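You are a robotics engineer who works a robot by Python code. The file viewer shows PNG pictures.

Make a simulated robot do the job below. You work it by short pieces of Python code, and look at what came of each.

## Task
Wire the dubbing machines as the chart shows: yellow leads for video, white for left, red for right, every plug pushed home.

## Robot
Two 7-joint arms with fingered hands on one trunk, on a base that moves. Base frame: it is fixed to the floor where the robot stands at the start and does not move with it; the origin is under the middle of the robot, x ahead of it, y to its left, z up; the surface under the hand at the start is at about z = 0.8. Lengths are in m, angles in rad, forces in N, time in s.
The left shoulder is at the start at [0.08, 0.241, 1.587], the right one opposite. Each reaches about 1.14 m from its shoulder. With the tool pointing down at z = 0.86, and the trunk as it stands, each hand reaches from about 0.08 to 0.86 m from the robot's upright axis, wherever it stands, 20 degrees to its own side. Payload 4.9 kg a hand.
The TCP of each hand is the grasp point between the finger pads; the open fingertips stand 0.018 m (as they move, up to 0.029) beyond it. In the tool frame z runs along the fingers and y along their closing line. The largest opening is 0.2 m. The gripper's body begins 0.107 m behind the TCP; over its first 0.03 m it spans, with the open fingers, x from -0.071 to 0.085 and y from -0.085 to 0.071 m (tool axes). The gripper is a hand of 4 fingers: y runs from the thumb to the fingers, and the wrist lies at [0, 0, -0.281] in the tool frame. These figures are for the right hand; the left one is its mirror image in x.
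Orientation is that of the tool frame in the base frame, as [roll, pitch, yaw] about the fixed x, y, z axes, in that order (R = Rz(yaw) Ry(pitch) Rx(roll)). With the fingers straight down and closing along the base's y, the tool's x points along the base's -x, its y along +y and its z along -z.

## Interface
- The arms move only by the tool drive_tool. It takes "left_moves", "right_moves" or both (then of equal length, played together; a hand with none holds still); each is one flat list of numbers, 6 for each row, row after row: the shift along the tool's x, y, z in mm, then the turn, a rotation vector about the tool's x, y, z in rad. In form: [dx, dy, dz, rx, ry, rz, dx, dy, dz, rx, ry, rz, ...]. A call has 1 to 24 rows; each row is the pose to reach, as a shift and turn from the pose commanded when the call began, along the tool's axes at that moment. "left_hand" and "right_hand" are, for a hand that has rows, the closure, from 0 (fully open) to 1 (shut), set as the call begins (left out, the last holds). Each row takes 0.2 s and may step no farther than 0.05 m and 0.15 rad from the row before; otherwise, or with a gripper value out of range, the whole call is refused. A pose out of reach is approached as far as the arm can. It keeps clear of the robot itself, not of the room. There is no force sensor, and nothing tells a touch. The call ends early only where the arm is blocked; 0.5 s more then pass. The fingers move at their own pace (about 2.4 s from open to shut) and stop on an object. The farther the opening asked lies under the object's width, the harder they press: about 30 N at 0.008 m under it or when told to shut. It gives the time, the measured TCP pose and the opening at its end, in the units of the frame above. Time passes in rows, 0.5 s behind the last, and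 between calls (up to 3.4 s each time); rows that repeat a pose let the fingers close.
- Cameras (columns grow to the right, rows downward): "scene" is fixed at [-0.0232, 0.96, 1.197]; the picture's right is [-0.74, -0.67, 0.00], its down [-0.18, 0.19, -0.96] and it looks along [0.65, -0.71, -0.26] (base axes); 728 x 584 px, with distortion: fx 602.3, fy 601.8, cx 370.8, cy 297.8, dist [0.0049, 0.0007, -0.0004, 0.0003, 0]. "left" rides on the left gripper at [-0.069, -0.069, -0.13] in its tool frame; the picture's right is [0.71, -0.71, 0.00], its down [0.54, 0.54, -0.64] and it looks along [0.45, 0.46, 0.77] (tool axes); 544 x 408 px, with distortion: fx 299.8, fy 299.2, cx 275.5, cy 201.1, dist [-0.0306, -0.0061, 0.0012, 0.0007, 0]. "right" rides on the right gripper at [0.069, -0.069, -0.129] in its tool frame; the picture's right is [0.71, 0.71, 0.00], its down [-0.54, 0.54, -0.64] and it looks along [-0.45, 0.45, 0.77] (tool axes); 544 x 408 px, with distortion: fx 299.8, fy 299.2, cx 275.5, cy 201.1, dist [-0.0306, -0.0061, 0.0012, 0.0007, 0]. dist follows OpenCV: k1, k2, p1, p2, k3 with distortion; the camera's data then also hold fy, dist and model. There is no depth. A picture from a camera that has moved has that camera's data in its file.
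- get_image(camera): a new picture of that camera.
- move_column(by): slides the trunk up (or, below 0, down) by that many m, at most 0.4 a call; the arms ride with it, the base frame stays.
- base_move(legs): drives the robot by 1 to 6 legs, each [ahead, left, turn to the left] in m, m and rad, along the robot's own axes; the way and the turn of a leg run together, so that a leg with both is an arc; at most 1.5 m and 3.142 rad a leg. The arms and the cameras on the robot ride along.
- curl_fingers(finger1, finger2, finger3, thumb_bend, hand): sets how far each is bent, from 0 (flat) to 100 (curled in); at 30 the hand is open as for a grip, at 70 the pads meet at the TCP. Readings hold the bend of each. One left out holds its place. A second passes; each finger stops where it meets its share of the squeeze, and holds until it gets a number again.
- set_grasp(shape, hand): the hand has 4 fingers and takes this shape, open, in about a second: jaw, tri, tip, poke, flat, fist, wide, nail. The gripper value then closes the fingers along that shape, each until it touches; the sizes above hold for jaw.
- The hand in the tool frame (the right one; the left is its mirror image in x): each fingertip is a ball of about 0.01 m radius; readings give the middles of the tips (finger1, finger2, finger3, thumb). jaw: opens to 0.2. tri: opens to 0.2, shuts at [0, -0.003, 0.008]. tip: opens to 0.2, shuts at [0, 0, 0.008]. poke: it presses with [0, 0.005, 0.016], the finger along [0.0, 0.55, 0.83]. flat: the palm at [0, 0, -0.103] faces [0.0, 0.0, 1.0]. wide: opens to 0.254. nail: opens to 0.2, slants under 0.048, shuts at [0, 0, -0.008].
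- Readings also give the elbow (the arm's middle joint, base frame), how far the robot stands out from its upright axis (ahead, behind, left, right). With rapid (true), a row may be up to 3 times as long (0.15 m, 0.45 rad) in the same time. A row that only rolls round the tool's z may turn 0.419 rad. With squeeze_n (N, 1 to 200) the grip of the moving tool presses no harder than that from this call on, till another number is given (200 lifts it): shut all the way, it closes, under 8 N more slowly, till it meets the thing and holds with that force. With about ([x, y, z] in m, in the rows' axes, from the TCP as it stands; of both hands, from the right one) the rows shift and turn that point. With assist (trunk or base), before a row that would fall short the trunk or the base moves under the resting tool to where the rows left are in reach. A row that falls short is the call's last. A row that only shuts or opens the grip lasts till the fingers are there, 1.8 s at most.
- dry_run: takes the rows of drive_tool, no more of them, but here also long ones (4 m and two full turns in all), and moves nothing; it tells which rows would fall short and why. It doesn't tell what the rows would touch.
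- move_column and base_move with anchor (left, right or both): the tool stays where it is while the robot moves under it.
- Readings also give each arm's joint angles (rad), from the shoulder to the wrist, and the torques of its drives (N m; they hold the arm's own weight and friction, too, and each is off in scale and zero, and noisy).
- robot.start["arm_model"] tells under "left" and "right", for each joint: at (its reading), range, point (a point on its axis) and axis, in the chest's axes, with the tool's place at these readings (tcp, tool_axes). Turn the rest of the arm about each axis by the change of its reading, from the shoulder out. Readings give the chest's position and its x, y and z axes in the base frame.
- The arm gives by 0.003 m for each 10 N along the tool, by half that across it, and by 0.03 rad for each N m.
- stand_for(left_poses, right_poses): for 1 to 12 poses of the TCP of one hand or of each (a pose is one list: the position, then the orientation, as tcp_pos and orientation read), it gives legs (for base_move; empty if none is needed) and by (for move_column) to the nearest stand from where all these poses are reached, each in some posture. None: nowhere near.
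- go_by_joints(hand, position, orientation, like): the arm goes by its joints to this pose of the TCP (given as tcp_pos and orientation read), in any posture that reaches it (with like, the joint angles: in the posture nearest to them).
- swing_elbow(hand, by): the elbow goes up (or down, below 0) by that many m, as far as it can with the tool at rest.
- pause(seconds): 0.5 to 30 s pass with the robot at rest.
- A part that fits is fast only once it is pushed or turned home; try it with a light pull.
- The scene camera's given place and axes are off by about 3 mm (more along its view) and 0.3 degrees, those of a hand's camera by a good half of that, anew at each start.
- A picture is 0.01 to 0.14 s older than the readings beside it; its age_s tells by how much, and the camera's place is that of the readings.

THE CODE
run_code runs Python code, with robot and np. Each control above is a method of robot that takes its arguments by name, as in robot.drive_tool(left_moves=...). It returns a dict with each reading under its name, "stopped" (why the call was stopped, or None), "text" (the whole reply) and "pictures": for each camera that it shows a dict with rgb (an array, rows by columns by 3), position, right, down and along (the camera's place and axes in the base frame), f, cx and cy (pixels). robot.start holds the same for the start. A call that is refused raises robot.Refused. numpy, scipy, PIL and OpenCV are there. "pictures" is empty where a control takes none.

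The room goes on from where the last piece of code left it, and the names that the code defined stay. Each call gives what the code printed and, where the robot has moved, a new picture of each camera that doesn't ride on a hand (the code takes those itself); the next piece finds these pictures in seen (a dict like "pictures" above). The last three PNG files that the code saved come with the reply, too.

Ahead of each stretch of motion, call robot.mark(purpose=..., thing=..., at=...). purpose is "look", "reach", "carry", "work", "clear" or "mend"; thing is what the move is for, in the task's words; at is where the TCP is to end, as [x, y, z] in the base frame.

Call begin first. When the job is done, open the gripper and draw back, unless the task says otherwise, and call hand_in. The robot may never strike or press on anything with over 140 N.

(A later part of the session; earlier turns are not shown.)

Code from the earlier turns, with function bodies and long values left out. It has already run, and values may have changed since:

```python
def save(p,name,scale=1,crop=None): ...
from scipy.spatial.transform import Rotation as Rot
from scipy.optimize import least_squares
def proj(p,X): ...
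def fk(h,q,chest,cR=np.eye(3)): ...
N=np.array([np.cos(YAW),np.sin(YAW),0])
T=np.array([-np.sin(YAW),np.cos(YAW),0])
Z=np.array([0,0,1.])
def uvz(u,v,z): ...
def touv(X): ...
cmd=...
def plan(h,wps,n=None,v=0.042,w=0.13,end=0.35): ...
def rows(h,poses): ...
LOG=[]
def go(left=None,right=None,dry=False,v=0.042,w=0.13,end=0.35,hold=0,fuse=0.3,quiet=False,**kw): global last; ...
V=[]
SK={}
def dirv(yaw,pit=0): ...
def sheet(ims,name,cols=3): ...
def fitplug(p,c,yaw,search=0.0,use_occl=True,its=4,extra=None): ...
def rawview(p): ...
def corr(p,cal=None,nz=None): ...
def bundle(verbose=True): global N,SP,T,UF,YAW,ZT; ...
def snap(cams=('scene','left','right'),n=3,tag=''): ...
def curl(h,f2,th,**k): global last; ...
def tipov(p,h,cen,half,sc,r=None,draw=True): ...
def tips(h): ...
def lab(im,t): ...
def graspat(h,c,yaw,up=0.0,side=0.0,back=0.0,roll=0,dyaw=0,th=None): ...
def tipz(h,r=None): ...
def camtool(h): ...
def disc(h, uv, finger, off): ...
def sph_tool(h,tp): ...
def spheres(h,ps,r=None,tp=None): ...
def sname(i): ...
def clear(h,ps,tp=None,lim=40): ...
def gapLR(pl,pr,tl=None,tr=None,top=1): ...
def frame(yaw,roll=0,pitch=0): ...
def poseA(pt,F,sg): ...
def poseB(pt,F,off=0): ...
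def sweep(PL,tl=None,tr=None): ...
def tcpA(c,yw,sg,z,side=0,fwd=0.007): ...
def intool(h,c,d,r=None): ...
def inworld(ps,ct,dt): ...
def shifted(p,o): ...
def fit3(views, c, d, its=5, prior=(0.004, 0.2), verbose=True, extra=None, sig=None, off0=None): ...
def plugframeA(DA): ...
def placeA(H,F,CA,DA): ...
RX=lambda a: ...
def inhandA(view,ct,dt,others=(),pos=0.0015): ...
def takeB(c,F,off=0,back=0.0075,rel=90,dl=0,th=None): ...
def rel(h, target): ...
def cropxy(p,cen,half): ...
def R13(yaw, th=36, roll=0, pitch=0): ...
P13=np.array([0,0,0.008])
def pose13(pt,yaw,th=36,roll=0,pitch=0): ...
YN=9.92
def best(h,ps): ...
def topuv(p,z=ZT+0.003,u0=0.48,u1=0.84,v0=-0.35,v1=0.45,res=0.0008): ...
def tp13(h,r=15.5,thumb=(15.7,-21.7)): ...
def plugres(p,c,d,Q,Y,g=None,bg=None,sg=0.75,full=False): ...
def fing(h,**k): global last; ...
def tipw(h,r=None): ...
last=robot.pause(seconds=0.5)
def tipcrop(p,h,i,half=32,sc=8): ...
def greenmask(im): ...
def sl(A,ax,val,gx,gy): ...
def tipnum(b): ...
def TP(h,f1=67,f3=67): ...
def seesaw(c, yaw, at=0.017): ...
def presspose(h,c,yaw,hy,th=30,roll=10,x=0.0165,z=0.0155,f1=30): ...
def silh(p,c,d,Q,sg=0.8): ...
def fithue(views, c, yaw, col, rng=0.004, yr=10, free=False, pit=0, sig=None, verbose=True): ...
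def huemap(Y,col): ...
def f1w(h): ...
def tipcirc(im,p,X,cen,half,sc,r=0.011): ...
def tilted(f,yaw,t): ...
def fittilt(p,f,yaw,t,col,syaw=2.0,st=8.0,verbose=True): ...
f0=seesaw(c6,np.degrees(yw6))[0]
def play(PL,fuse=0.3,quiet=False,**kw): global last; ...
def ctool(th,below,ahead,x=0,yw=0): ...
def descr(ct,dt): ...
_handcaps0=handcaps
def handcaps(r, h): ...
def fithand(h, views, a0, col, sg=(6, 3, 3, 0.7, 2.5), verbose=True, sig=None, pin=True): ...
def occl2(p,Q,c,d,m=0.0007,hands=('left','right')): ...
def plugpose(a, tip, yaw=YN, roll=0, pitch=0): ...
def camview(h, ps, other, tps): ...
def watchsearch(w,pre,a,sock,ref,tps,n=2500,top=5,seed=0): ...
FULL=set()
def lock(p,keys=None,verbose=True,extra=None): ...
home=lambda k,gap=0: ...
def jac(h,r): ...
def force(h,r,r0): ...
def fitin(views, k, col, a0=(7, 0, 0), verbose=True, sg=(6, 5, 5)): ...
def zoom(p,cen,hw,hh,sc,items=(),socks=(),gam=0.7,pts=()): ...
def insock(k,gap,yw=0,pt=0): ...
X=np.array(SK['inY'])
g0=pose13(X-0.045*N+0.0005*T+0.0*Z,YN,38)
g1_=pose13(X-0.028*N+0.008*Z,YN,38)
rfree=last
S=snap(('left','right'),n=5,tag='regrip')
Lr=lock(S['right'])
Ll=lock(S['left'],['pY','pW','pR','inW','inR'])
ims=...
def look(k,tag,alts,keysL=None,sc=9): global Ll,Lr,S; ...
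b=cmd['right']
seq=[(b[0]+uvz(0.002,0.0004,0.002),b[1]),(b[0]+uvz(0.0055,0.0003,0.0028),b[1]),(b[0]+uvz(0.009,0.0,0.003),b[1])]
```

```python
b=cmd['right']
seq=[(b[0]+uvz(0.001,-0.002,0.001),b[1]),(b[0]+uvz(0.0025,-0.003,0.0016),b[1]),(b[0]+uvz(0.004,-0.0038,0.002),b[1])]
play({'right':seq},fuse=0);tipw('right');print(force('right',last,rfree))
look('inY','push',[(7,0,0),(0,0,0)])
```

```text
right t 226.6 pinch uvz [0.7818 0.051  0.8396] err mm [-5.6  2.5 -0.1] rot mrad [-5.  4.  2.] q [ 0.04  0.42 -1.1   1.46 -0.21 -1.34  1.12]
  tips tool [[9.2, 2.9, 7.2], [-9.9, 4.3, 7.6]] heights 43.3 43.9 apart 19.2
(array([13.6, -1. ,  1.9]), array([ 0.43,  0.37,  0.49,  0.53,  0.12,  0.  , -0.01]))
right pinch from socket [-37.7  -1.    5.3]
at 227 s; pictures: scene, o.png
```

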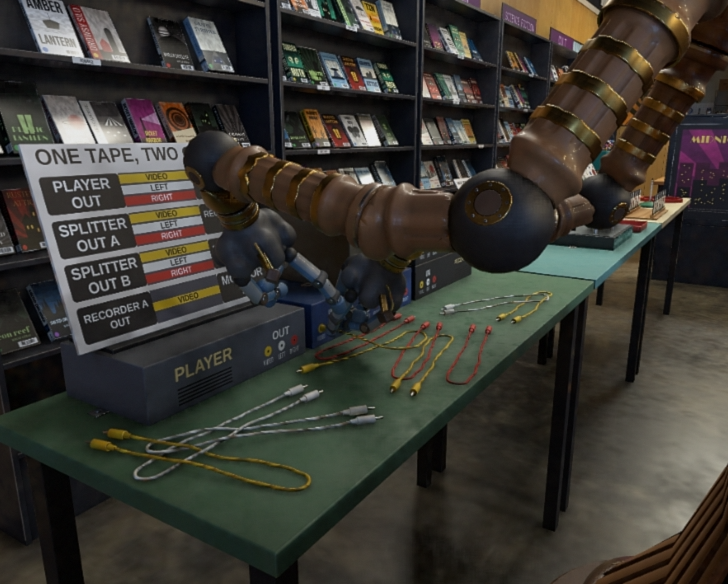

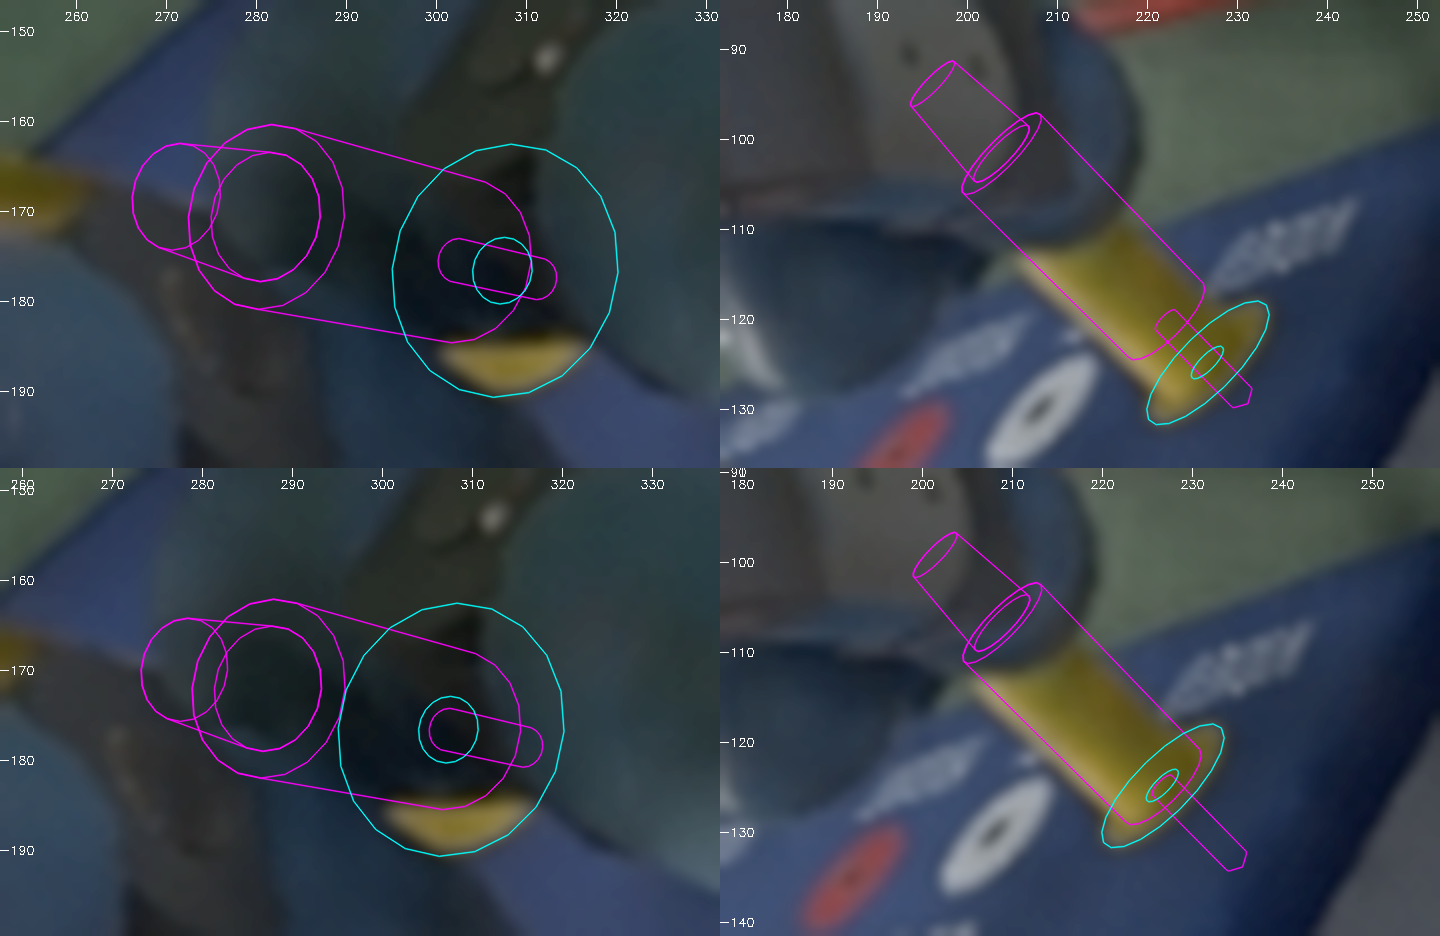

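```python
b=cmd['right']
seq=[(b[0]+uvz(-0.005,0.0015,-0.0003),b[1]),(b[0]+uvz(-0.0105,0.003,-0.001),b[1])]
robot.mark(purpose='work',thing='light pull on the yellow plug',at=list(map(float,seq[-1][0])))
play({'right':seq},fuse=0);tipw('right');print(force('right',last,rfree))
look('inY','pull',[(0,0,0)])
```

```text
right t 227.5 pinch uvz [0.7776 0.0521 0.8387] err mm [0.7 0.6 0. ] rot mrad [-2. -1.  1.] q [ 0.04  0.41 -1.1   1.47 -0.23 -1.34  1.12]
  tips tool [[8.8, 7.1, 7.1], [-9.7, 7.9, 6.3]] heights 45.1 46.3 apart 18.5
(array([ 2.1, -0.3,  4.6]), array([ 0.16,  0.51, -0.1 ,  0.08,  0.03, -0.  ,  0.06]))
right pinch from socket [-42.1  -0.    3.9]
at 227 s; pictures: scene, o.png
```

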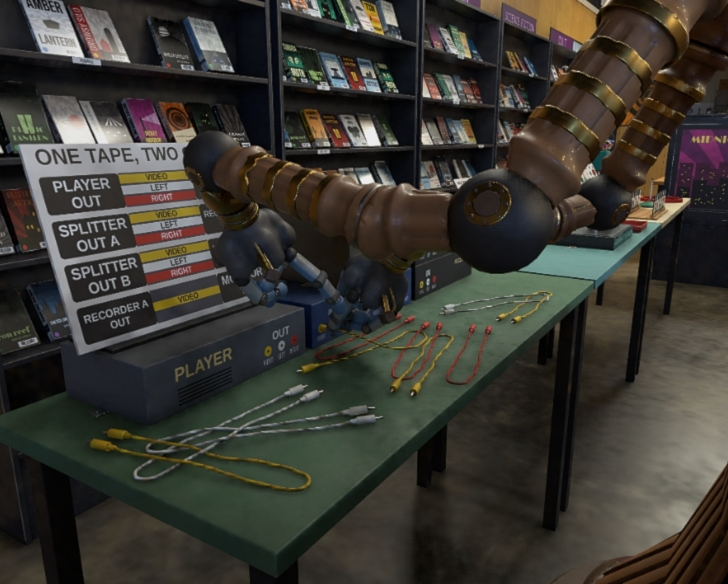

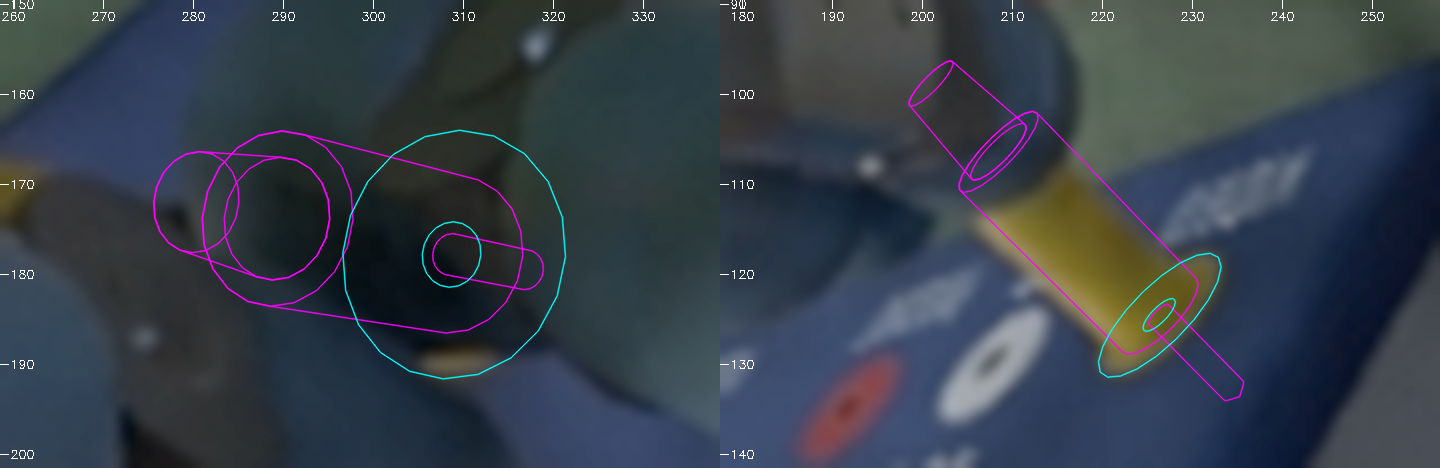

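```python
b=cmd['right']
seq=[(b[0]+uvz(-0.003,0.0003,-0.0015),b[1]),(b[0]+uvz(-0.006,0.0006,-0.003),b[1])]
play({'right':seq},fuse=0);tipw('right');print(force('right',last,rfree))
look('inY','pull',[(0,0,0)])
```

```text
right t 228.4 pinch uvz [0.7735 0.0534 0.8364] err mm [2.5 1.2 0.7] rot mrad [-3. -6.  2.] q [ 0.04  0.4  -1.11  1.47 -0.24 -1.34  1.13]
  tips tool [[7.5, 0.5, 5.2], [-7.1, 2.3, 6.1]] heights 40.3 40.7 apart 14.7
(array([-1.6,  0.7, -1.9]), array([-0.1 ,  0.11, -0.01, -0.11, -0.01, -0.  ,  0.09]))
right pinch from socket [-46.    0.8   2.5]
at 228 s; pictures: scene, o.png
```

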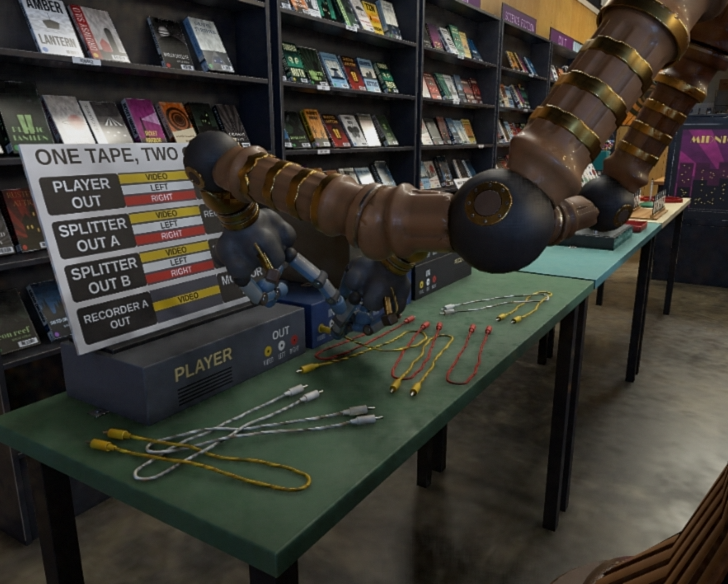

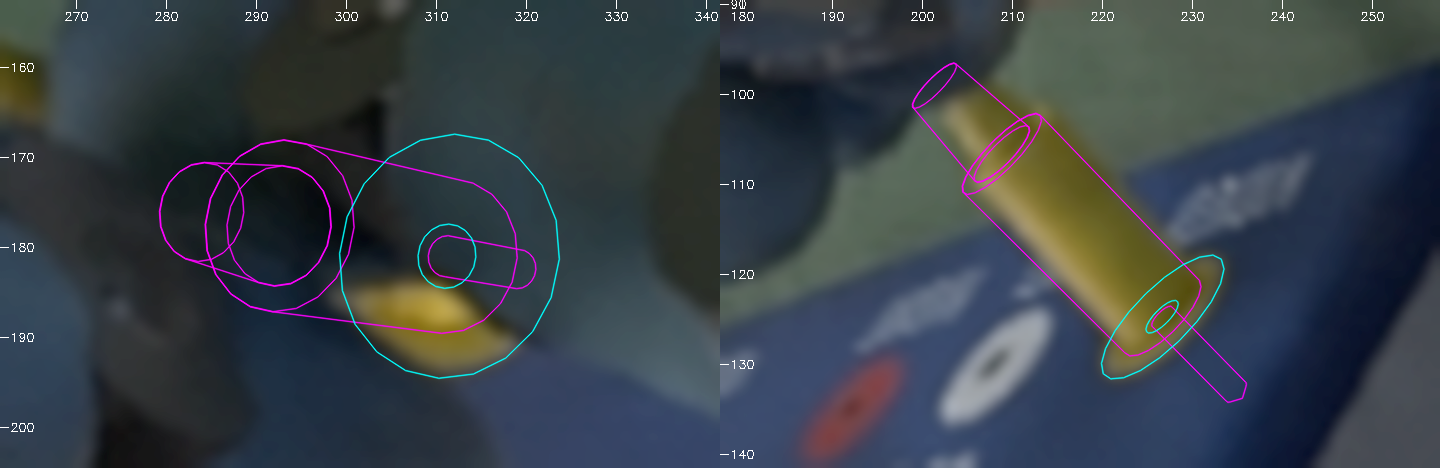

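```python
ids=[p for p in V if p['cam']=='left' and p['tag'] in('push','pull','regrip')][-5:]
ims=[]
for p in ids:
    q=lock(corr(p),['pY','pW','pR','inW','inR'],verbose=False)
    ims.append(zoom(q,np.array(SK['inY'])-0.012*N,20,20,12,[insock('inY',0)],[SK['inY']]))
q=lock(snap(('left',),n=12)['left'],['pY','pW','pR','inW','inR'],verbose=False);ims.append(zoom(q,np.array(SK['inY'])-0.012*N,20,20,12))
sheet(ims,'o.png',3)
```

```text
at 228 s; pictures: o.png
```

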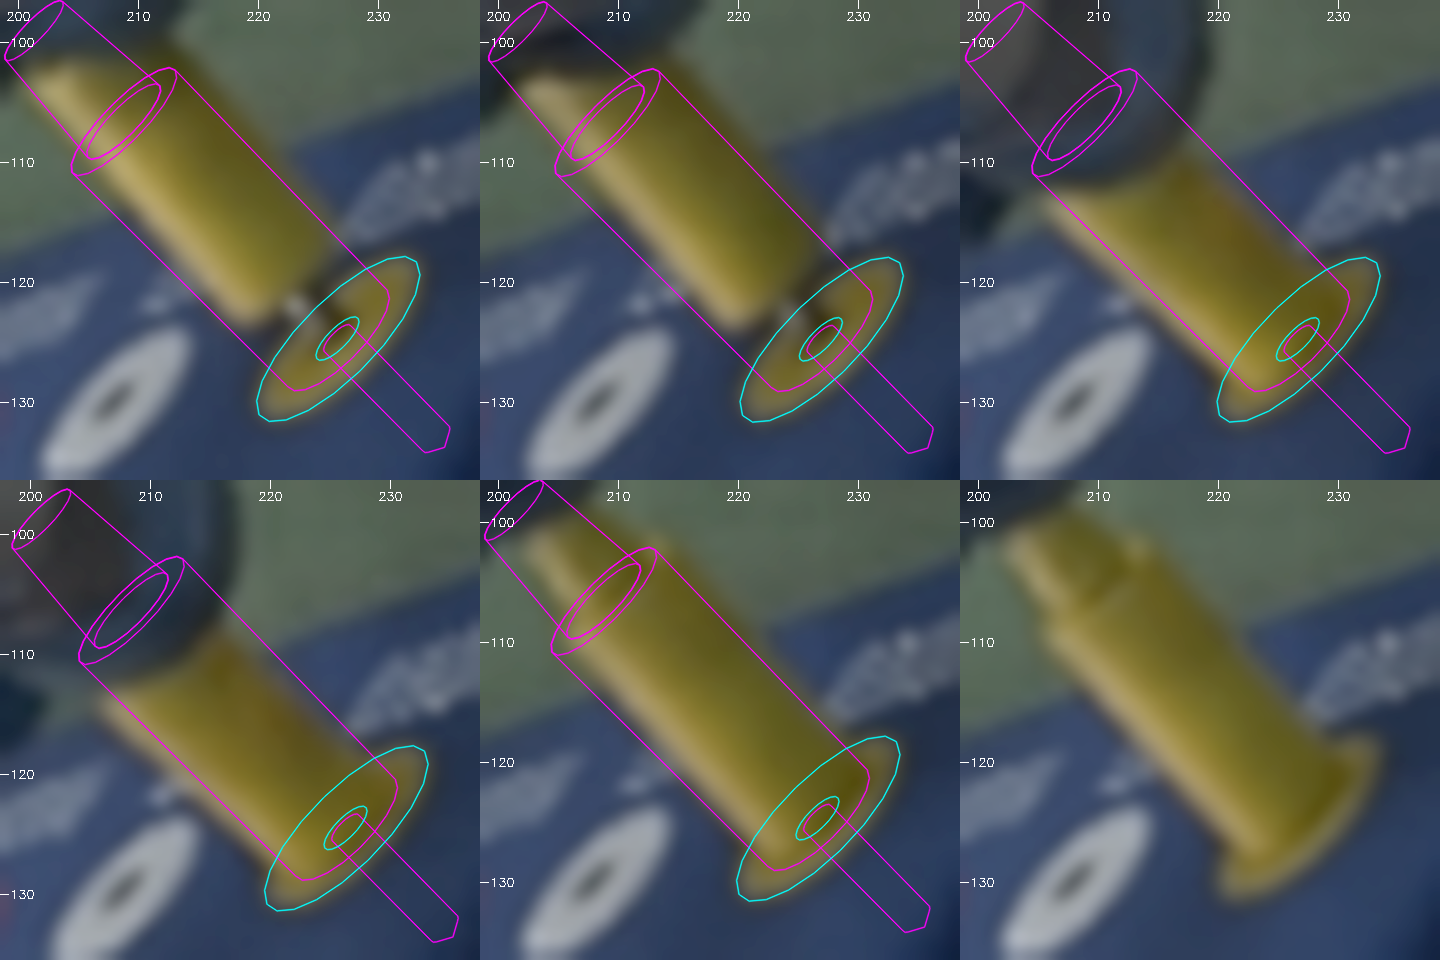

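```python
b=cmd['right']
seq=[(b[0]+uvz(0.005,-0.0008,0.0003),b[1]),(b[0]+uvz(0.010,-0.0018,0.0008),b[1]),(b[0]+uvz(0.0145,-0.003,0.0012),b[1])]
robot.mark(purpose='work',thing='yellow plug pushed home in splitter IN video',at=list(map(float,seq[-1][0])))
play({'right':seq},fuse=0);tipw('right');print(force('right',last,rfree))
qa=lock(snap(('left',),n=8,tag='repush')['left'],['pY','pW','pR','inW','inR'],verbose=False)
robot.mark(purpose='clear',thing='yellow plug',at=list(map(float,cmd['right'][0])))
fing('right',finger1=65.5,finger3=65.5);print(force('right',last,rfree))
qb=lock(snap(('left',),n=8,tag='open')['left'],['pY','pW','pR','inW','inR'],verbose=False)
cen=np.array(SK['inY'])-0.012*N
sheet([zoom(q,cen,20,20,12,it,sk) for it,sk in(([insock('inY',0)],[SK['inY']]),([],[])) for q in(qa,qb)],'o.png',2)
look('inY','open',[(0,0,0)]);import shutil;shutil.copy('o.png','o2.png')
sheet([zoom(q,cen,20,20,12,it,sk) for it,sk in(([insock('inY',0)],[SK['inY']]),([],[])) for q in(qa,qb)],'o.png',2)
```

```text
right t 229.5 pinch uvz [0.7799 0.0517 0.837 ] err mm [-5.5  2.6  0.1] rot mrad [-2.  1.  2.] q [ 0.04  0.42 -1.1   1.45 -0.22 -1.33  1.12]
  tips tool [[7.3, -4.3, 5.9], [-6.0, -2.1, 4.1]] heights 37.4 40.2 apart 13.6
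(array([10.3, -0. , -4.1]), array([ 0.3 ,  0.91,  0.27,  0.31,  0.1 , -0.01,  0.  ]))
right t 230.8 [65.0, 100.0, 65.0, 84.0] [[23.3, -0.3, 7.9], [-0.4, -23.9, -59.4], [-21.6, -1.5, 7.8], [0.3, 16.2, -15.4]]
(array([-0.5, -0. ,  1.1]), array([ 0.17,  0.49,  0.18,  0.2 ,  0.06, -0.  ,  0.01]))
right pinch from socket [-34.4  -2.3   1.4]
at 231 s; pictures: scene, o2.png, o.png
```

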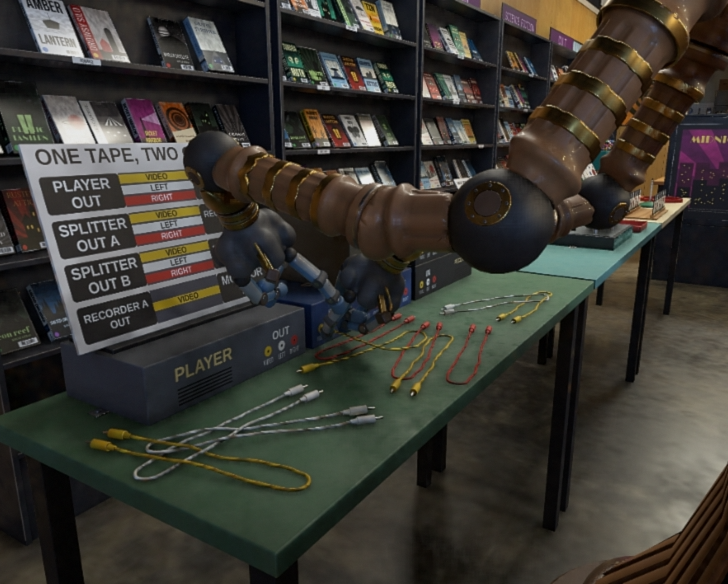

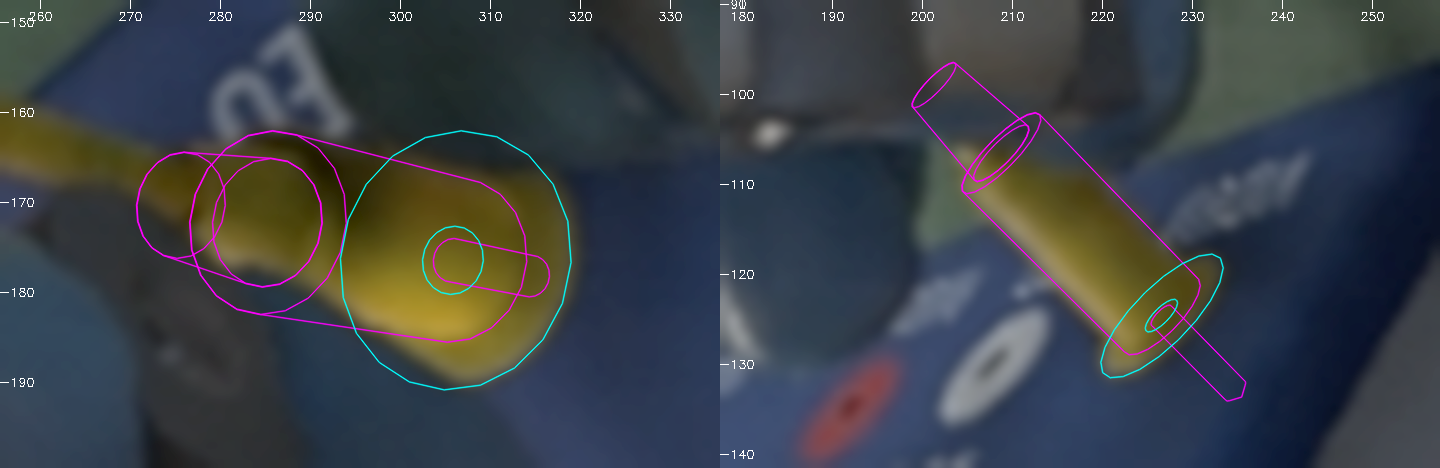

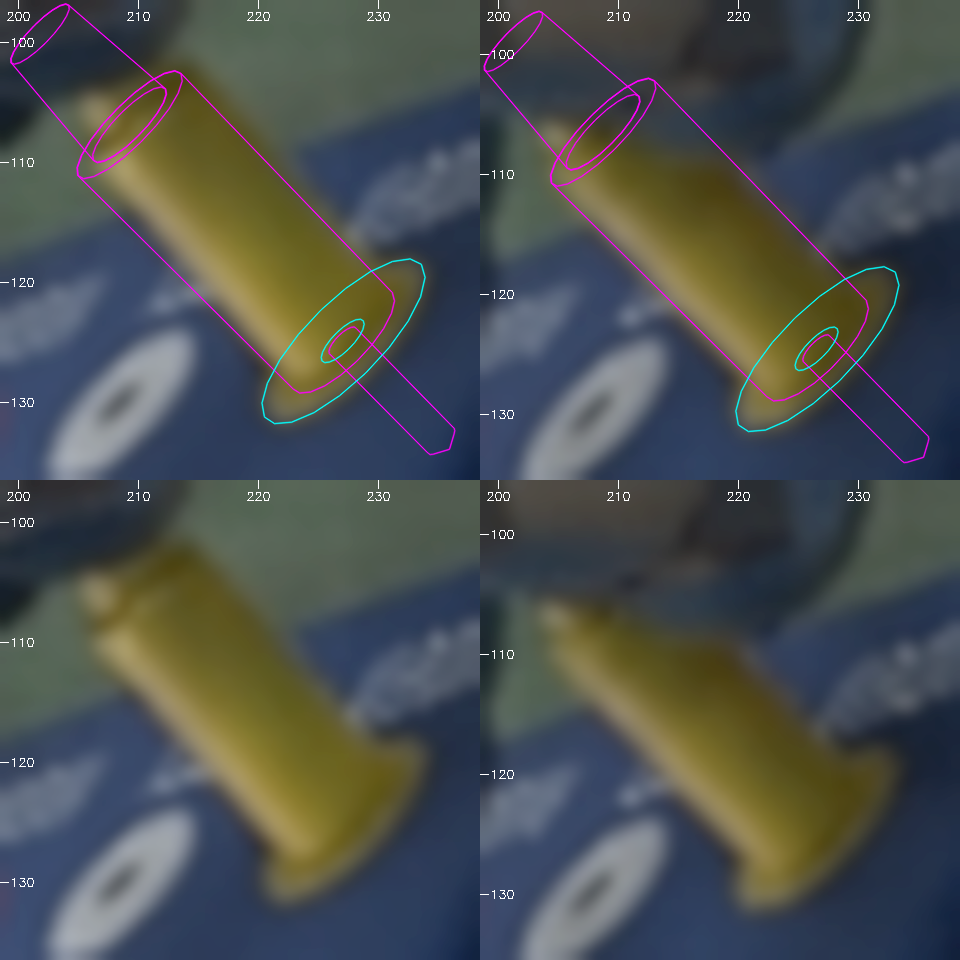

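```python
FULL.add('inY')
def jac6(h,q,r=None):
    r=r or last;ch=np.array(r['chest position']);cr=np.array(r['chest axes']).T;p0,R0,_=fk(h,q,ch,cr);J=[]
    for i in range(7):
        p,Rm,_=fk(h,q+1e-5*np.eye(7)[i],ch,cr);J.append(np.r_[p-p0,Rot.from_matrix(Rm@R0.T).as_rotvec()]/1e-5)
    return np.array(J).T
reads={p['read']['clock']:p['read'] for p in V if p.get('read') and p['read']['clock']>217}
dat=[(reads[c],e,er) for h,c,e,er in LOG if h=='right' and c in reads]
for r,e,er in dat: print(r['clock'],np.round(touv(e)*1e3,1),np.round(touv(er)*1e3),np.round(np.array(r['right_joint torques'])-rfree['right_joint torques'],1),np.round(touv(np.array(r['chest position'])-rfree['chest position'])*1e3,1),np.round((np.array(r['chest axes'])[0]-rfree['chest axes'][0])*1e3,1))
def fK(x):
    c=np.exp(x[:7])*1e-3;o=[(x[:7]-np.log([1,1,1.5,1.5,5,5,10]))/0.8]
    for r,e,er in dat:
        J=jac6('right',np.array(r['right_joint angles']),r);d=-J@(c*(np.array(r['right_joint torques'])-rfree['right_joint torques']))+x[7:]*1e-3
        o.append(np.r_[(d[:3]-e)/0.0008,(d[3:]-er)/0.002])
    return np.concatenate(o)
s=least_squares(fK,np.r_[np.log([1,1,1.5,1.5,5,5,10]),np.zeros(6)]);CJ=np.exp(s.x[:7])*1e-3;print(np.round(CJ*1e3,2),np.round(s.x[7:],1),np.sqrt((s.fun**2).mean()))
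def give(h,q,F):
    J=jac6(h,np.array(q))[:3];return -J@(CJ*(J.T@F))
print(touv(give('right',last['right_joint angles'],13*N))*1e3)
```

```text
217.8 [-1.7 -0.   0.6] [-2. -2. -5.] [-0.3  1.   0.6  0.1  0.1  0.1  0. ] [-0.1 -0.9 -0.7] [0. 0. 0.]
218.9 [-0.7  0.7  0.7] [-1. -2. -4.] [ 0.   3.   1.2  0.1 -0.2  0.4 -0. ] [-0.3 -0.9 -0.7] [ 0.  -0.1  0.1]
219.8 [-4.   2.1  0.2] [-0. -1. -1.] [ 2.7  7.2  3.4 -1.6 -1.2  1.3 -0.1] [-2.7 -0.4  0.1] [0.  0.  1.2]
220.7 [1.8 0.5 0.8] [-1. -8.  0.] [-0.3 -2.  -0.2 -2.6  1.  -1.   0.1] [ 0.1 -0.   0.1] [0.  0.  0.1]
223.3 [ 1.3 -1.2  0.2] [-3. -4.  2.] [0. 0. 0. 0. 0. 0. 0.] [0. 0. 0.] [0. 0. 0.]
225.7 [-3.6  2.   0.8] [-5.  2.  2.] [ 3.8  6.5  3.8 -0.3 -1.5  1.1 -0. ] [-2.4  0.  -2.1] [0.  0.1 0.8]
226.6 [-5.6  2.5 -0.1] [-4.  5.  2.] [ 6.3 10.1  6.   0.8 -3.1  1.2 -0. ] [-2.5  0.3 -2.2] [0.  0.2 0.9]
227.5 [0.7 0.6 0. ] [-2. -0.  1.] [ 1.1  4.5  1.5  2.1 -1.2  0.5  0.1] [ 1.3 -0.3 -0.6] [ 0.1 -0.3 -0.2]
228.4 [2.5 1.2 0.7] [-4. -5.  2.] [-1.1 -2.  -1.1 -0.7  0.7 -0.1  0.1] [ 0.7 -0.5 -0.5] [0. 0. 0.]
229.5 [-5.5  2.6  0.1] [-2.  2.  2.] [ 4.3  5.1  3.4 -1.8 -1.3  0.7  0. ] [-2.4  0.6 -1.2] [0.  0.1 1.1]
[ 0.78  0.2   0.48  0.47  1.59  2.85 18.9 ] [ 0.1  0.2  1.1 -1.2 -3.8 -1.5] 1.1244454136582147
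[-4.4825  2.5686 -2.1492]
at 231 s; pictures: none, as the robot has not moved
```

```python
def tipcloud(h,i,tp):
    cp=_handcaps0({h+'_fingertips':tp},h);a,b,_=cp[3*i+2];e=cp[3*i][0]*[1,1,0];e/=np.linalg.norm(e);al=(b-a)/np.linalg.norm(b-a);do=al[2]*e-(al@e)*Z;la=np.cross(al,do);P=[]
    for d,k in[(-7.5,0.55),(-6.5,0.8),(-5,0.93),(-3,1),(0,1),(3,1),(6,1),(8,1),(9.5,0.97)]:
        for t in np.linspace(-np.pi/2,np.pi/2,25): P.append([9*np.cos(t)*k,d,11*np.sin(t)*(k if d<0 else 1)])
        for s_ in(-5,-10,-15): P+=[[s_,d,l] for l in(-11,-6,0,6,11) if abs(l)==11 or d in(-7.5,9.5)]
    return np.array(tp[i])+np.array(P)*1e-3@np.stack([al,do,la])
def pressgeo(h,i,tp,Rm,yaw,margin=0.0025,tilt=17.5):
    F=frame(yaw);C=(tipcloud(h,i,tp)-tp[i])@Rm.T@F   # along, left, up about the read tip
    low=C[C[:,2]<C[:,2].min()+0.0015];y=-(low[:,1].max()+low[:,1].min())/2;C=C+[0,y,0]
    t=np.radians(tilt);ax=np.array([np.cos(t),0,-np.sin(t)]);o=np.array([0.006*np.sin(t),0,0.006*np.cos(t)])
    for x in np.arange(0.008,0.03,0.0005):
        for z in np.arange(0.022,0.006,-0.0002):
            P=C+[x,0,z]-o;s=np.clip(P@ax,0,0.0124)
            if np.linalg.norm(P-s[:,None]*ax,axis=1).min()<0.0017 or (P[:,2]+o[2]).min()<0.001: break
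        s=P@ax;rr=np.linalg.norm(P-s[:,None]*ax,axis=1);db=np.hypot(np.maximum(s,0),np.maximum(rr-0.006,0)).min()
        if db>=margin: return x,y,z
def presspose(h,i,f,yaw,hy,th,roll=5,num=33,other=66.5,dz=0):
    tp=TP(h,num,other) if i==0 else TP(h,other,num)
    side=(1 if h=='right' else -1)*(1 if i==0 else -1)   # +1: the finger is on the hand's left
    Rm=R13(hy,th,-side*roll);key=(h,i,round(yaw-hy),round(th),roll,num)
    if key not in _pg: _pg[key]=pressgeo(h,i,tp,Rm,yaw)
    g=np.array(_pg[key]);return (f+frame(yaw)@g+Z*dz-Rm@np.array(tp[i]),Rm),tp,g
_pg={}
print('as tested',np.round(presspose('left',0,f0,51,-25,40,4.5,31)[2]*1e3,1))
for hy in(-80,-50,-20,10): print(hy,[np.round(presspose('left',i,f0,100,hy,36)[2]*1e3,1) for i in(0,2)])
S=snap(tag='Y2a')
cY=uvz(0.765,0.175,ZT+0.006)
save(S['left'],'l.png',2);save(S['right'],'r.png',2);save(S['scene'],'s.png',2.5,crop=(200,260,580,460))
```

```text
as tested [16.5 -1.2 15.6]
-80 [array([16.5, -2.3, 12.6]), array([16.5,  2.3, 12.6])]
-50 [array([19.5, -3.8, 13. ]), array([17. ,  1.7, 11.8])]
-20 [array([16.5, -4.2, 15.4]), array([15.5,  0.7, 13. ])]
10 [array([14. , -2.1, 16.8]), array([14. , -2.1, 14. ])]
at 231 s; pictures: l.png, r.png, s.png
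```

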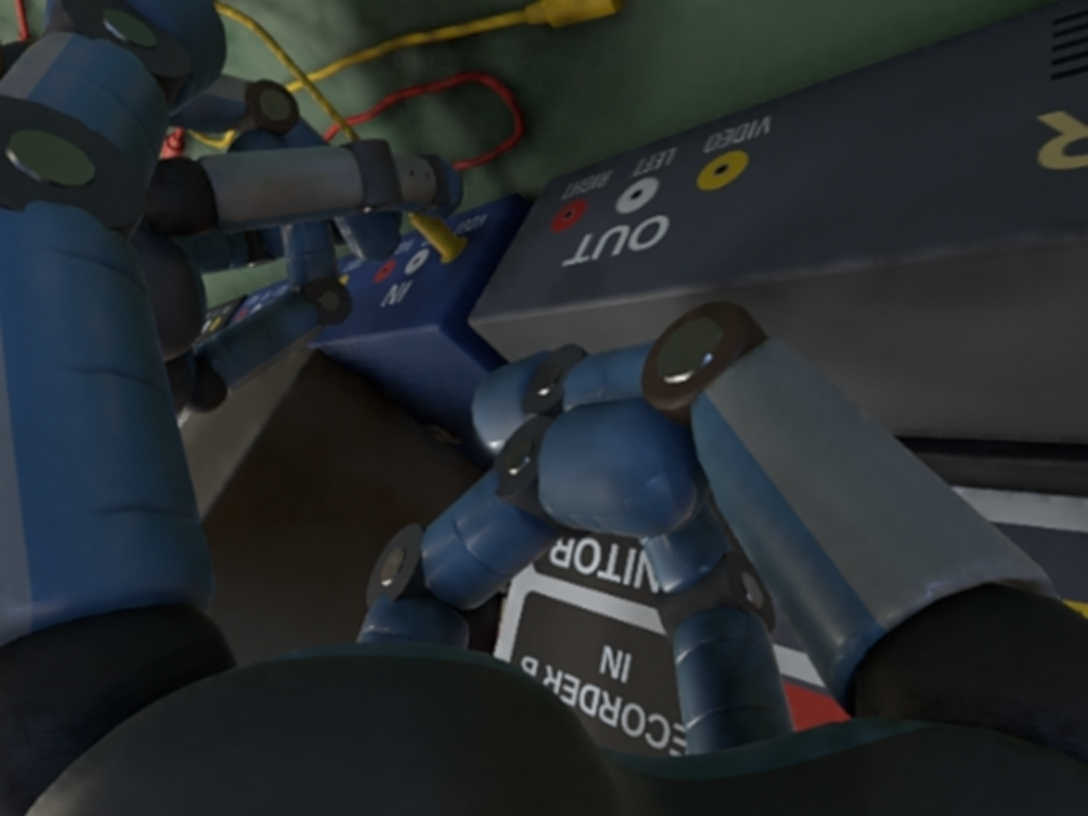

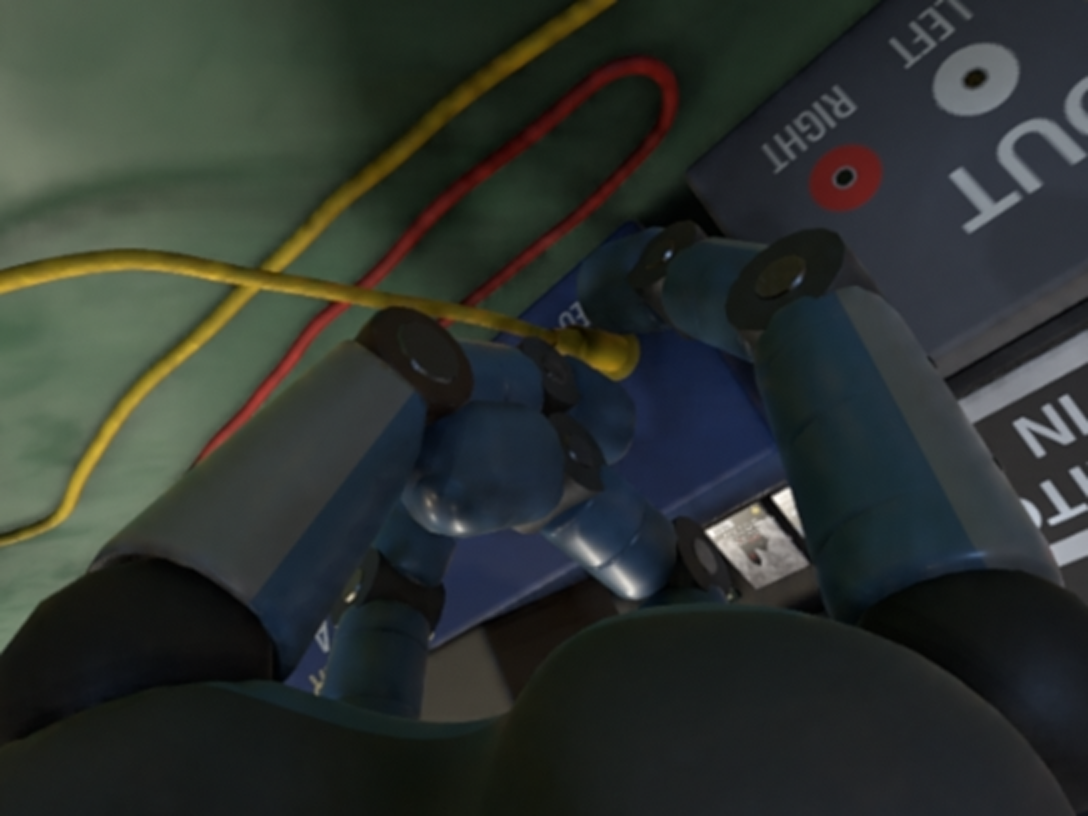

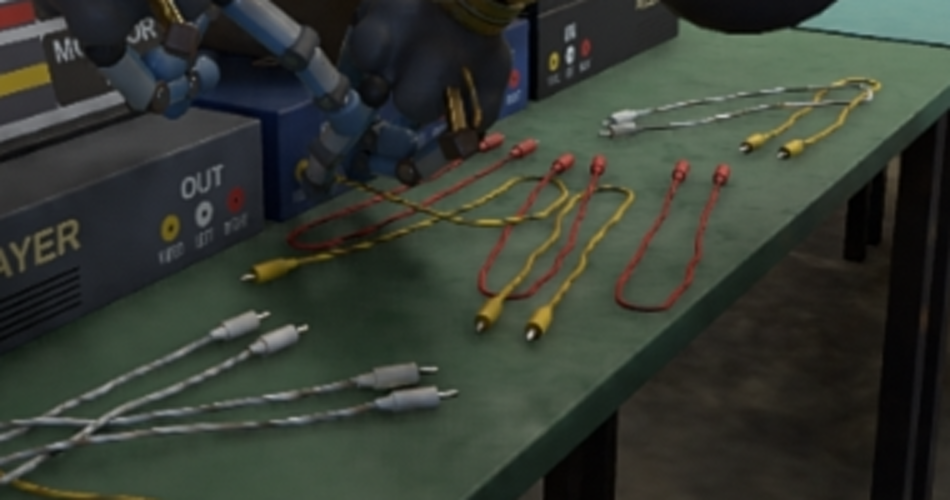

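```python
def presspose(h,i,f,yaw,hy,th,roll=5,num=33,other=66.5,x=0.0168,z=0.0128):
    tp=TP(h,num,other) if i==0 else TP(h,other,num)
    side=(1 if h=='right' else -1)*(1 if i==0 else -1)
    Rm=R13(hy,th,-side*roll);out=Rm[:,0]*side*[1,1,0];out/=np.linalg.norm(out)
    return (f+x*dirv(np.radians(yaw))-0.0012*out+Z*z-Rm@np.array(tp[i]),Rm),tp
def grippose(f,yaw,t=16.5,tilt=20,roll=0,back=0.034,above=0.0025):
    c,d=tilted(f,np.radians(yaw),np.radians(t));Rm=frame(yaw,0,-t)@RX(roll)@R13(0,tilt+t);U=(frame(yaw,0,-t)@RX(roll))[:,2]
    return (c-(back-0.013)*d+above*U-Rm@P13,Rm)
def visible(w,pw,po,c,d,tps):
    p=camview(w,pw,po,tps);q=proj(p,np.array([c+k*d for k in(-0.012,-0.004,0.004,0.012,0.02,0.026)]))
    if not np.isfinite(q).all(): return 'behind'
    ok=~occl2(p,q,c,d,0.002)&(q>8).all(1)&(q<[536,400]).all(1);return ''.join('#' if o else '.' for o in ok),np.round(q[2]).tolist(),round(float(np.linalg.norm(c-p['position'])),2)
cA,yA,_,vs=fithue([S['scene']],uvz(0.765,0.172,ZT+0.006),95,'Y',rng=0.006)
old=corr([p for p in V if p['tag']=='prepress' and p['cam']=='left'][0]);cB,yB,q,fr=fitplug(old,cA,np.radians(yA),0.004);print(touv(cB),np.degrees(yB),q)
sheet([zoom(S['scene'],cB,30,20,8,[(cB,dirv(yB))]),zoom(S['left'],cB,40,20,6,[(cB,dirv(yB))])],'o.png')
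cY,yY=cB,np.degrees(yB);f=seesaw(cY,yY)[0]
for roll in(-14,-20,-25):
    Bp=grippose(f,yY,roll=roll);X=Bp[0]+np.array(TP('right',66,66))@Bp[1].T;print(roll,best('right',Bp),clear('right',Bp,TP('right',66,66)),np.round((X[:,2]-ZT)*1e3,1))
Bp=grippose(f,yY,roll=-20)
for hy in(-95,-80,-65):
  for th in(30,42):
    Pp,tp=presspose('left',2,f,yY,hy,th);tps={'left':tp,'right':TP('right',66,66)}
    print(hy,th,best('left',Pp)[:58],clear('left',Pp,tp),gapLR(Pp,Bp,tp,tps['right'],2),visible('left',(Pp[0]+[0,0,.013],Pp[1]),(Bp[0]+[0,0,.02],Bp[1]),cY,dirv(yB),tps))
```

```text
hue fit [0.7577 0.173  0.8046] yaw 80.2 pitch 0.0 [('scene', 303, 0.12, [0.0, -0.0])]
[0.7619 0.1772 0.8046] 85.17806460489342 0.9403396291932671
-14 err 0.0 q [-0.44  0.46 -0.39  1.2   0.17 -1.22 -0.6 ] elbow [ 0.42 -0.15  1.1 ] {'player': (6.5, 'f3.4'), 'table': (-1.2, 'f1.14')} [13.1 70.4 22.4 46.8]
-20 err 0.0 q [-0.44  0.43 -0.43  1.24  0.08 -1.18 -0.6 ] elbow [ 0.41 -0.16  1.09] {'player': (12.4, 'f3.4'), 'table': (-3.3, 'f1.14')} [11.1 69.2 24.2 45.8]
-25 err 0.0 q [-0.43  0.4  -0.46  1.27  0.   -1.14 -0.59] elbow [ 0.4  -0.17  1.08] {'player': (17.8, 'f3.4'), 'table': (-5.1, 'f1.14')} [ 9.5 67.9 25.7 44.8]
-95 30 err 0.1 q [ 0.7   0.34 -0.45  1.36  0.59 -1.99 -1.96] elbo {'player': (30.6, 'f3.4'), 'table': (1.4, 'f3.14')} [(26.6, 'f3.14', 'f3.14'), (29.2, 'f3.13', 'th.14')] ('......', [353.0, 237.0], 0.25)
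-95 42 err 0.1 q [ 0.74  0.42 -0.47  1.17  0.79 -1.99 -1.99] elbo {'player': (28.4, 'f3.4'), 'table': (1.4, 'f3.14')} [(26.6, 'f3.14', 'f3.14'), (29.9, 'f3.14', 'th.14')] ('......', [359.0, 231.0], 0.25)
-80 30 err 0.1 q [ 0.35  0.21  0.03  1.5   0.48 -1.97 -1.8 ] elbo {'player': (35.6, 'f3.13'), 'table': (1.4, 'f3.14')} [(8.4, 'f2.1', 'palm'), (18.2, 'palm', 'palm')] ('......', [349.0, 232.0], 0.25)
-80 42 err 0.1 q [ 0.4   0.25  0.08  1.36  0.64 -1.99 -1.86] elbo {'player': (35.7, 'f3.13'), 'table': (1.4, 'f3.14')} [(27.3, 'f3.14', 'f3.14'), (30.2, 'f2.2', 'palm')] ('......', [355.0, 226.0], 0.25)
-65 30 err 0.1 q [ 0.26  0.12  0.11  1.63  0.52 -1.85 -1.54] elbo {'player': (36.1, 'f3.14'), 'table': (1.4, 'f3.14')} [(-12.4, 'f2.0', 'palm'), (-2.3, 'palm', 'palm')] ('......', [347.0, 227.0], 0.24)
-65 42 err 0.1 q [ 0.3   0.13  0.17  1.53  0.7  -1.85 -1.62] elbo {'player': (36.1, 'f3.14'), 'table': (1.4, 'f3.14')} [(6.1, 'th.14', 'f1.4'), (8.7, 'f2.2', 'palm')] ('......', [353.0, 222.0], 0.24)
at 231 s; pictures: o.png
```

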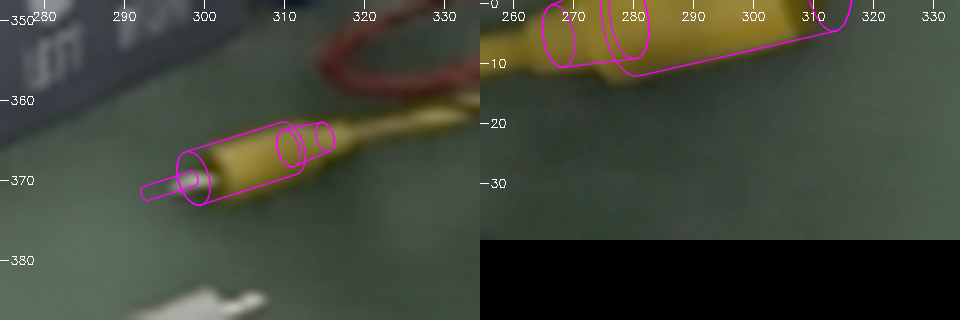

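```python
cY=cB-0.004*dirv(yB);f=seesaw(cY,yY)[0]
Bp=grippose(f,yY,roll=-13,above=0.003)
for hy in(-5,5,15):
  for th in(28,38):
    Pp,tp=presspose('left',0,f,yY,hy,th,num=31,other=66,roll=4.5);tps={'left':tp,'right':TP('right',66,66)}
    print(hy,th,best('left',Pp)[:58],clear('left',Pp,tp),gapLR(Pp,Bp,tp,tps['right'],2))
Pp,tp=presspose('left',0,f,yY,8,34,num=31,other=66,roll=4.5)
Pu=(Pp[0]+[0,0,0.014],Pp[1]);Bu=(Bp[0]+[0,0,0.017]-0.010*dirv(yB)-0.004*N,Bp[1])
print(visible('right',Bu,Pu,cY,dirv(yB),{'left':tp,'right':TP('right',65.5,65.5)}))
def via(ps,du=0,dv=0,dz=0): return (ps[0]+uvz(du,dv,dz),ps[1])
def mix(a,b,t,du=0,dv=0,dz=0,tr=None):
    Ra=Rot.from_matrix(a[1]);return (a[0]+t*(b[0]-a[0])+uvz(du,dv,dz),(Ra*Rot.from_rotvec((t if tr is None else tr)*(Ra.inv()*Rot.from_matrix(b[1])).as_rotvec())).as_matrix())
def plan2(W,lead={},n=None,**k):
    # lead: rows a hand waits before it starts
    ns={h:plan(h,w,'ask',**k)+lead.get(h,0) for h,w in W.items()};n=n or max(ns.values())
    return {h:[cmd[h]]*lead.get(h,0)+plan(h,w,n-lead.get(h,0),**k) for h,w in W.items()}
W={'left':[mix(cmd['left'],Pu,0.55,-0.025,0.03,0.035),Pu],'right':[via(cmd['right'],-0.012,0,0.02),mix(cmd['right'],Bu,0.5,-0.03,0,0.03),Bu]}
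PL=plan2(W);print(len(PL['left']),sweep(PL,tp,TP('right',65.5,65.5)))
def dry(PL):
    n=len(next(iter(PL.values())));k=np.unique(np.linspace(0,n-1,min(n,24)).round().astype(int));print(robot.dry_run(**{h+'_moves':rows(h,[PL[h][i] for i in k]) for h in PL})['text'].split('\nleft fingertips')[0].split('\nright fingertips')[0])
dry(PL)
```

```text
-5 28 err 0.0 q [ 0.23  0.13  0.13  1.62  0.21 -1.32 -0.66] elbo {'player': (3.5, 'f2.4'), 'table': (1.8, 'f1.14')} [(17.1, 'f1.4', 'f2.4'), (19.5, 'f1.10', 'th.14')]
-5 38 err 0.1 q [ 0.23  0.06  0.18  1.64  0.37 -1.15 -0.77] elbo {'player': (4.4, 'f3.14'), 'table': (1.8, 'f1.14')} [(20.8, 'f1.11', 'th.14'), (23.8, 'f1.4', 'f2.4')]
5 28 err 0.0 q [ 0.18  0.08  0.14  1.69  0.13 -1.29 -0.46] elbo {'player': (20.9, 'f2.4'), 'table': (1.8, 'f1.14')} [(12.6, 'f1.4', 'f2.4'), (17.3, 'f1.10', 'th.14')]
5 38 err 0.0 q [ 0.18 -0.01  0.18  1.72  0.25 -1.09 -0.53] elbo {'player': (26.8, 'f3.14'), 'table': (1.8, 'f1.14')} [(18.1, 'f1.10', 'th.14'), (18.8, 'f1.4', 'f2.4')]
15 28 err 0.0 q [ 0.15  0.03  0.14  1.74  0.03 -1.28 -0.23] elbo {'player': (38.9, 'f2.4'), 'table': (1.8, 'f1.14')} [(7.9, 'f1.4', 'f2.4'), (15.1, 'f1.10', 'th.14')]
15 38 err 0.0 q [ 0.14 -0.07  0.16  1.78  0.09 -1.05 -0.26] elbo {'player': (39.8, 'f1.14'), 'table': (1.8, 'f1.14')} [(13.7, 'f1.4', 'f2.4'), (15.3, 'f1.10', 'th.14')]
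('#.....', [297.0, 159.0], 0.21)
13 ((22.7, 'f1.4', 'f2.4', 12), {('left', 'player'): (24.0, 'f3.14', 0), ('left', 'table'): (15.8, 'f1.14', 12), ('right', 'player'): (13.5, 'f3.4', 12), ('right', 'table'): (16.4, 'f1.14', 12)})
every row is in reach
at 231 s; pictures: scene
```

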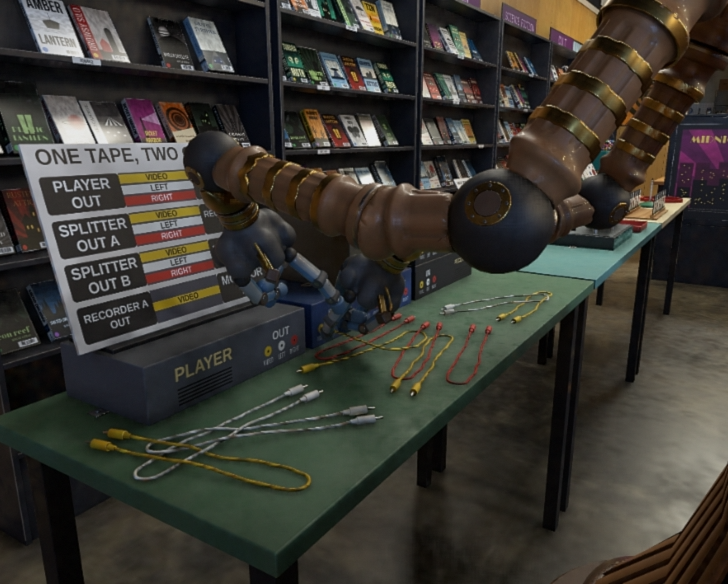

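```python
dY=dirv(yB);tps={'left':tp,'right':TP('right',65.5,65.5)}
Pp,tp=presspose('left',0,f,yY,3,36,num=31,other=66,roll=4.5);Pu=(Pp[0]+[0,0,0.014],Pp[1])
for dz,dx,dl in[(0.02,0,0),(0.03,0,0),(0.04,0,0),(0.03,0.008,0),(0.03,0,0.01),(0.02,0,0.012),(0.02,-0.005,0.02)]:
    Bu=(Bp[0]+dz*Z+dx*dY+dl*np.cross(Z,dY),Bp[1]);print(dz,dx,dl,visible('right',Bu,Pu,cY,dY,tps),gapLR(Pu,Bu,tp,tps['right'])[0],gapLR(Pp,Bu,tp,tps['right'])[0])
```

```text
0.02 0 0 ('#.....', [292.0, 146.0], 0.2) (20.1, 'f1.10', 'th.14') (24.4, 'f1.10', 'f1.14')
0.03 0 0 ('##....', [291.0, 134.0], 0.21) (23.8, 'f1.8', 'th.14') (24.5, 'f1.10', 'f1.14')
0.04 0 0 ('###...', [289.0, 123.0], 0.21) (24.2, 'f1.10', 'f1.14') (25.7, 'f1.8', 'f1.14')
0.03 0.008 0 ('###...', [284.0, 129.0], 0.2) (17.0, 'f1.8', 'th.14') (16.8, 'f1.10', 'f1.14')
0.03 0 0.01 ('###...', [279.0, 141.0], 0.21) (21.4, 'f1.7', 'th.14') (25.6, 'f1.6', 'th.14')
0.02 0 0.012 ('#####.', [278.0, 153.0], 0.21) (16.0, 'f1.4', 'f2.4') (21.8, 'f1.7', 'th.14')
0.02 -0.005 0.02 ('######', [274.0, 161.0], 0.21) (18.7, 'f1.4', 'f2.4') (25.7, 'f1.7', 'th.14')
at 231 s; pictures: none, as the robot has not moved
```

```python
Bu=(Bp[0]+0.022*Z-0.004*dY+0.017*np.cross(Z,dY),Bp[1])
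W={'left':[mix(cmd['left'],Pu,0.55,-0.025,0.03,0.035),Pu],'right':[via(cmd['right'],-0.012,0,0.02),mix(cmd['right'],Bu,0.5,-0.02,0,0.03),Bu]}
PL=plan2(W);wst,env=sweep(PL,tp,tps['right']);print(wst,env)
robot.mark(purpose='reach',thing='second plug of the yellow lead',at=list(map(float,Bp[0])))
play(PL)
S0=snap(('right','scene'),n=4,tag='prepress')
def fitlying(p,c,yaw,col,rng=0.004):
    c1,y1,_,_=fithue([p],c,yaw,col,rng=rng,yr=8,verbose=False);r=fitplug(p,c1,np.radians(y1))
    print('hue',touv(c1),round(y1,1),'fine',touv(r[0]),round(np.degrees(r[1]),1),'q %.2f seen %.2f'%r[2:]);return r[0],np.degrees(r[1]),c1,y1
Lr=lock(S0['right'])
c1,y1,c2,y2=fitlying(Lr,cY,yY,'Y')
sheet([zoom(Lr,c1,45,30,8,[(c1,dirv(np.radians(y1)))]),zoom(Lr,c1,45,30,8,[(c2,dirv(np.radians(y2)))])],'o.png',2);save(S0['right'],'r.png',2)
print('left tip',touv(f1w('left')))
```

```text
(19.2, 'f1.4', 'f2.4', 12) {('left', 'player'): (22.4, 'f3.14', 12), ('left', 'table'): (15.8, 'f1.14', 12), ('right', 'table'): (21.4, 'f1.14', 12)}
left t 233.9 pinch uvz [0.7831 0.3091 0.8333] err mm [ 1.5 -0.6 -0.6] rot mrad [-1. -1.  1.] q [ 1.3   0.01 -0.94  1.76  0.25 -1.17 -0.54]
right t 233.9 pinch uvz [0.7395 0.1584 0.8392] err mm [1.1 1.  0.4] rot mrad [ 1.  1. -2.] q [ 0.04  0.73 -1.34  1.34  0.54 -1.18 -0.16]
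no sockets
hue [0.7586 0.1736 0.8046] 84.4 fine [0.7587 0.1746 0.8046] 85.9 q 0.95 seen 0.95
left tip [0.7698 0.2038 0.8248]
at 234 s; pictures: scene, o.png, r.png
```

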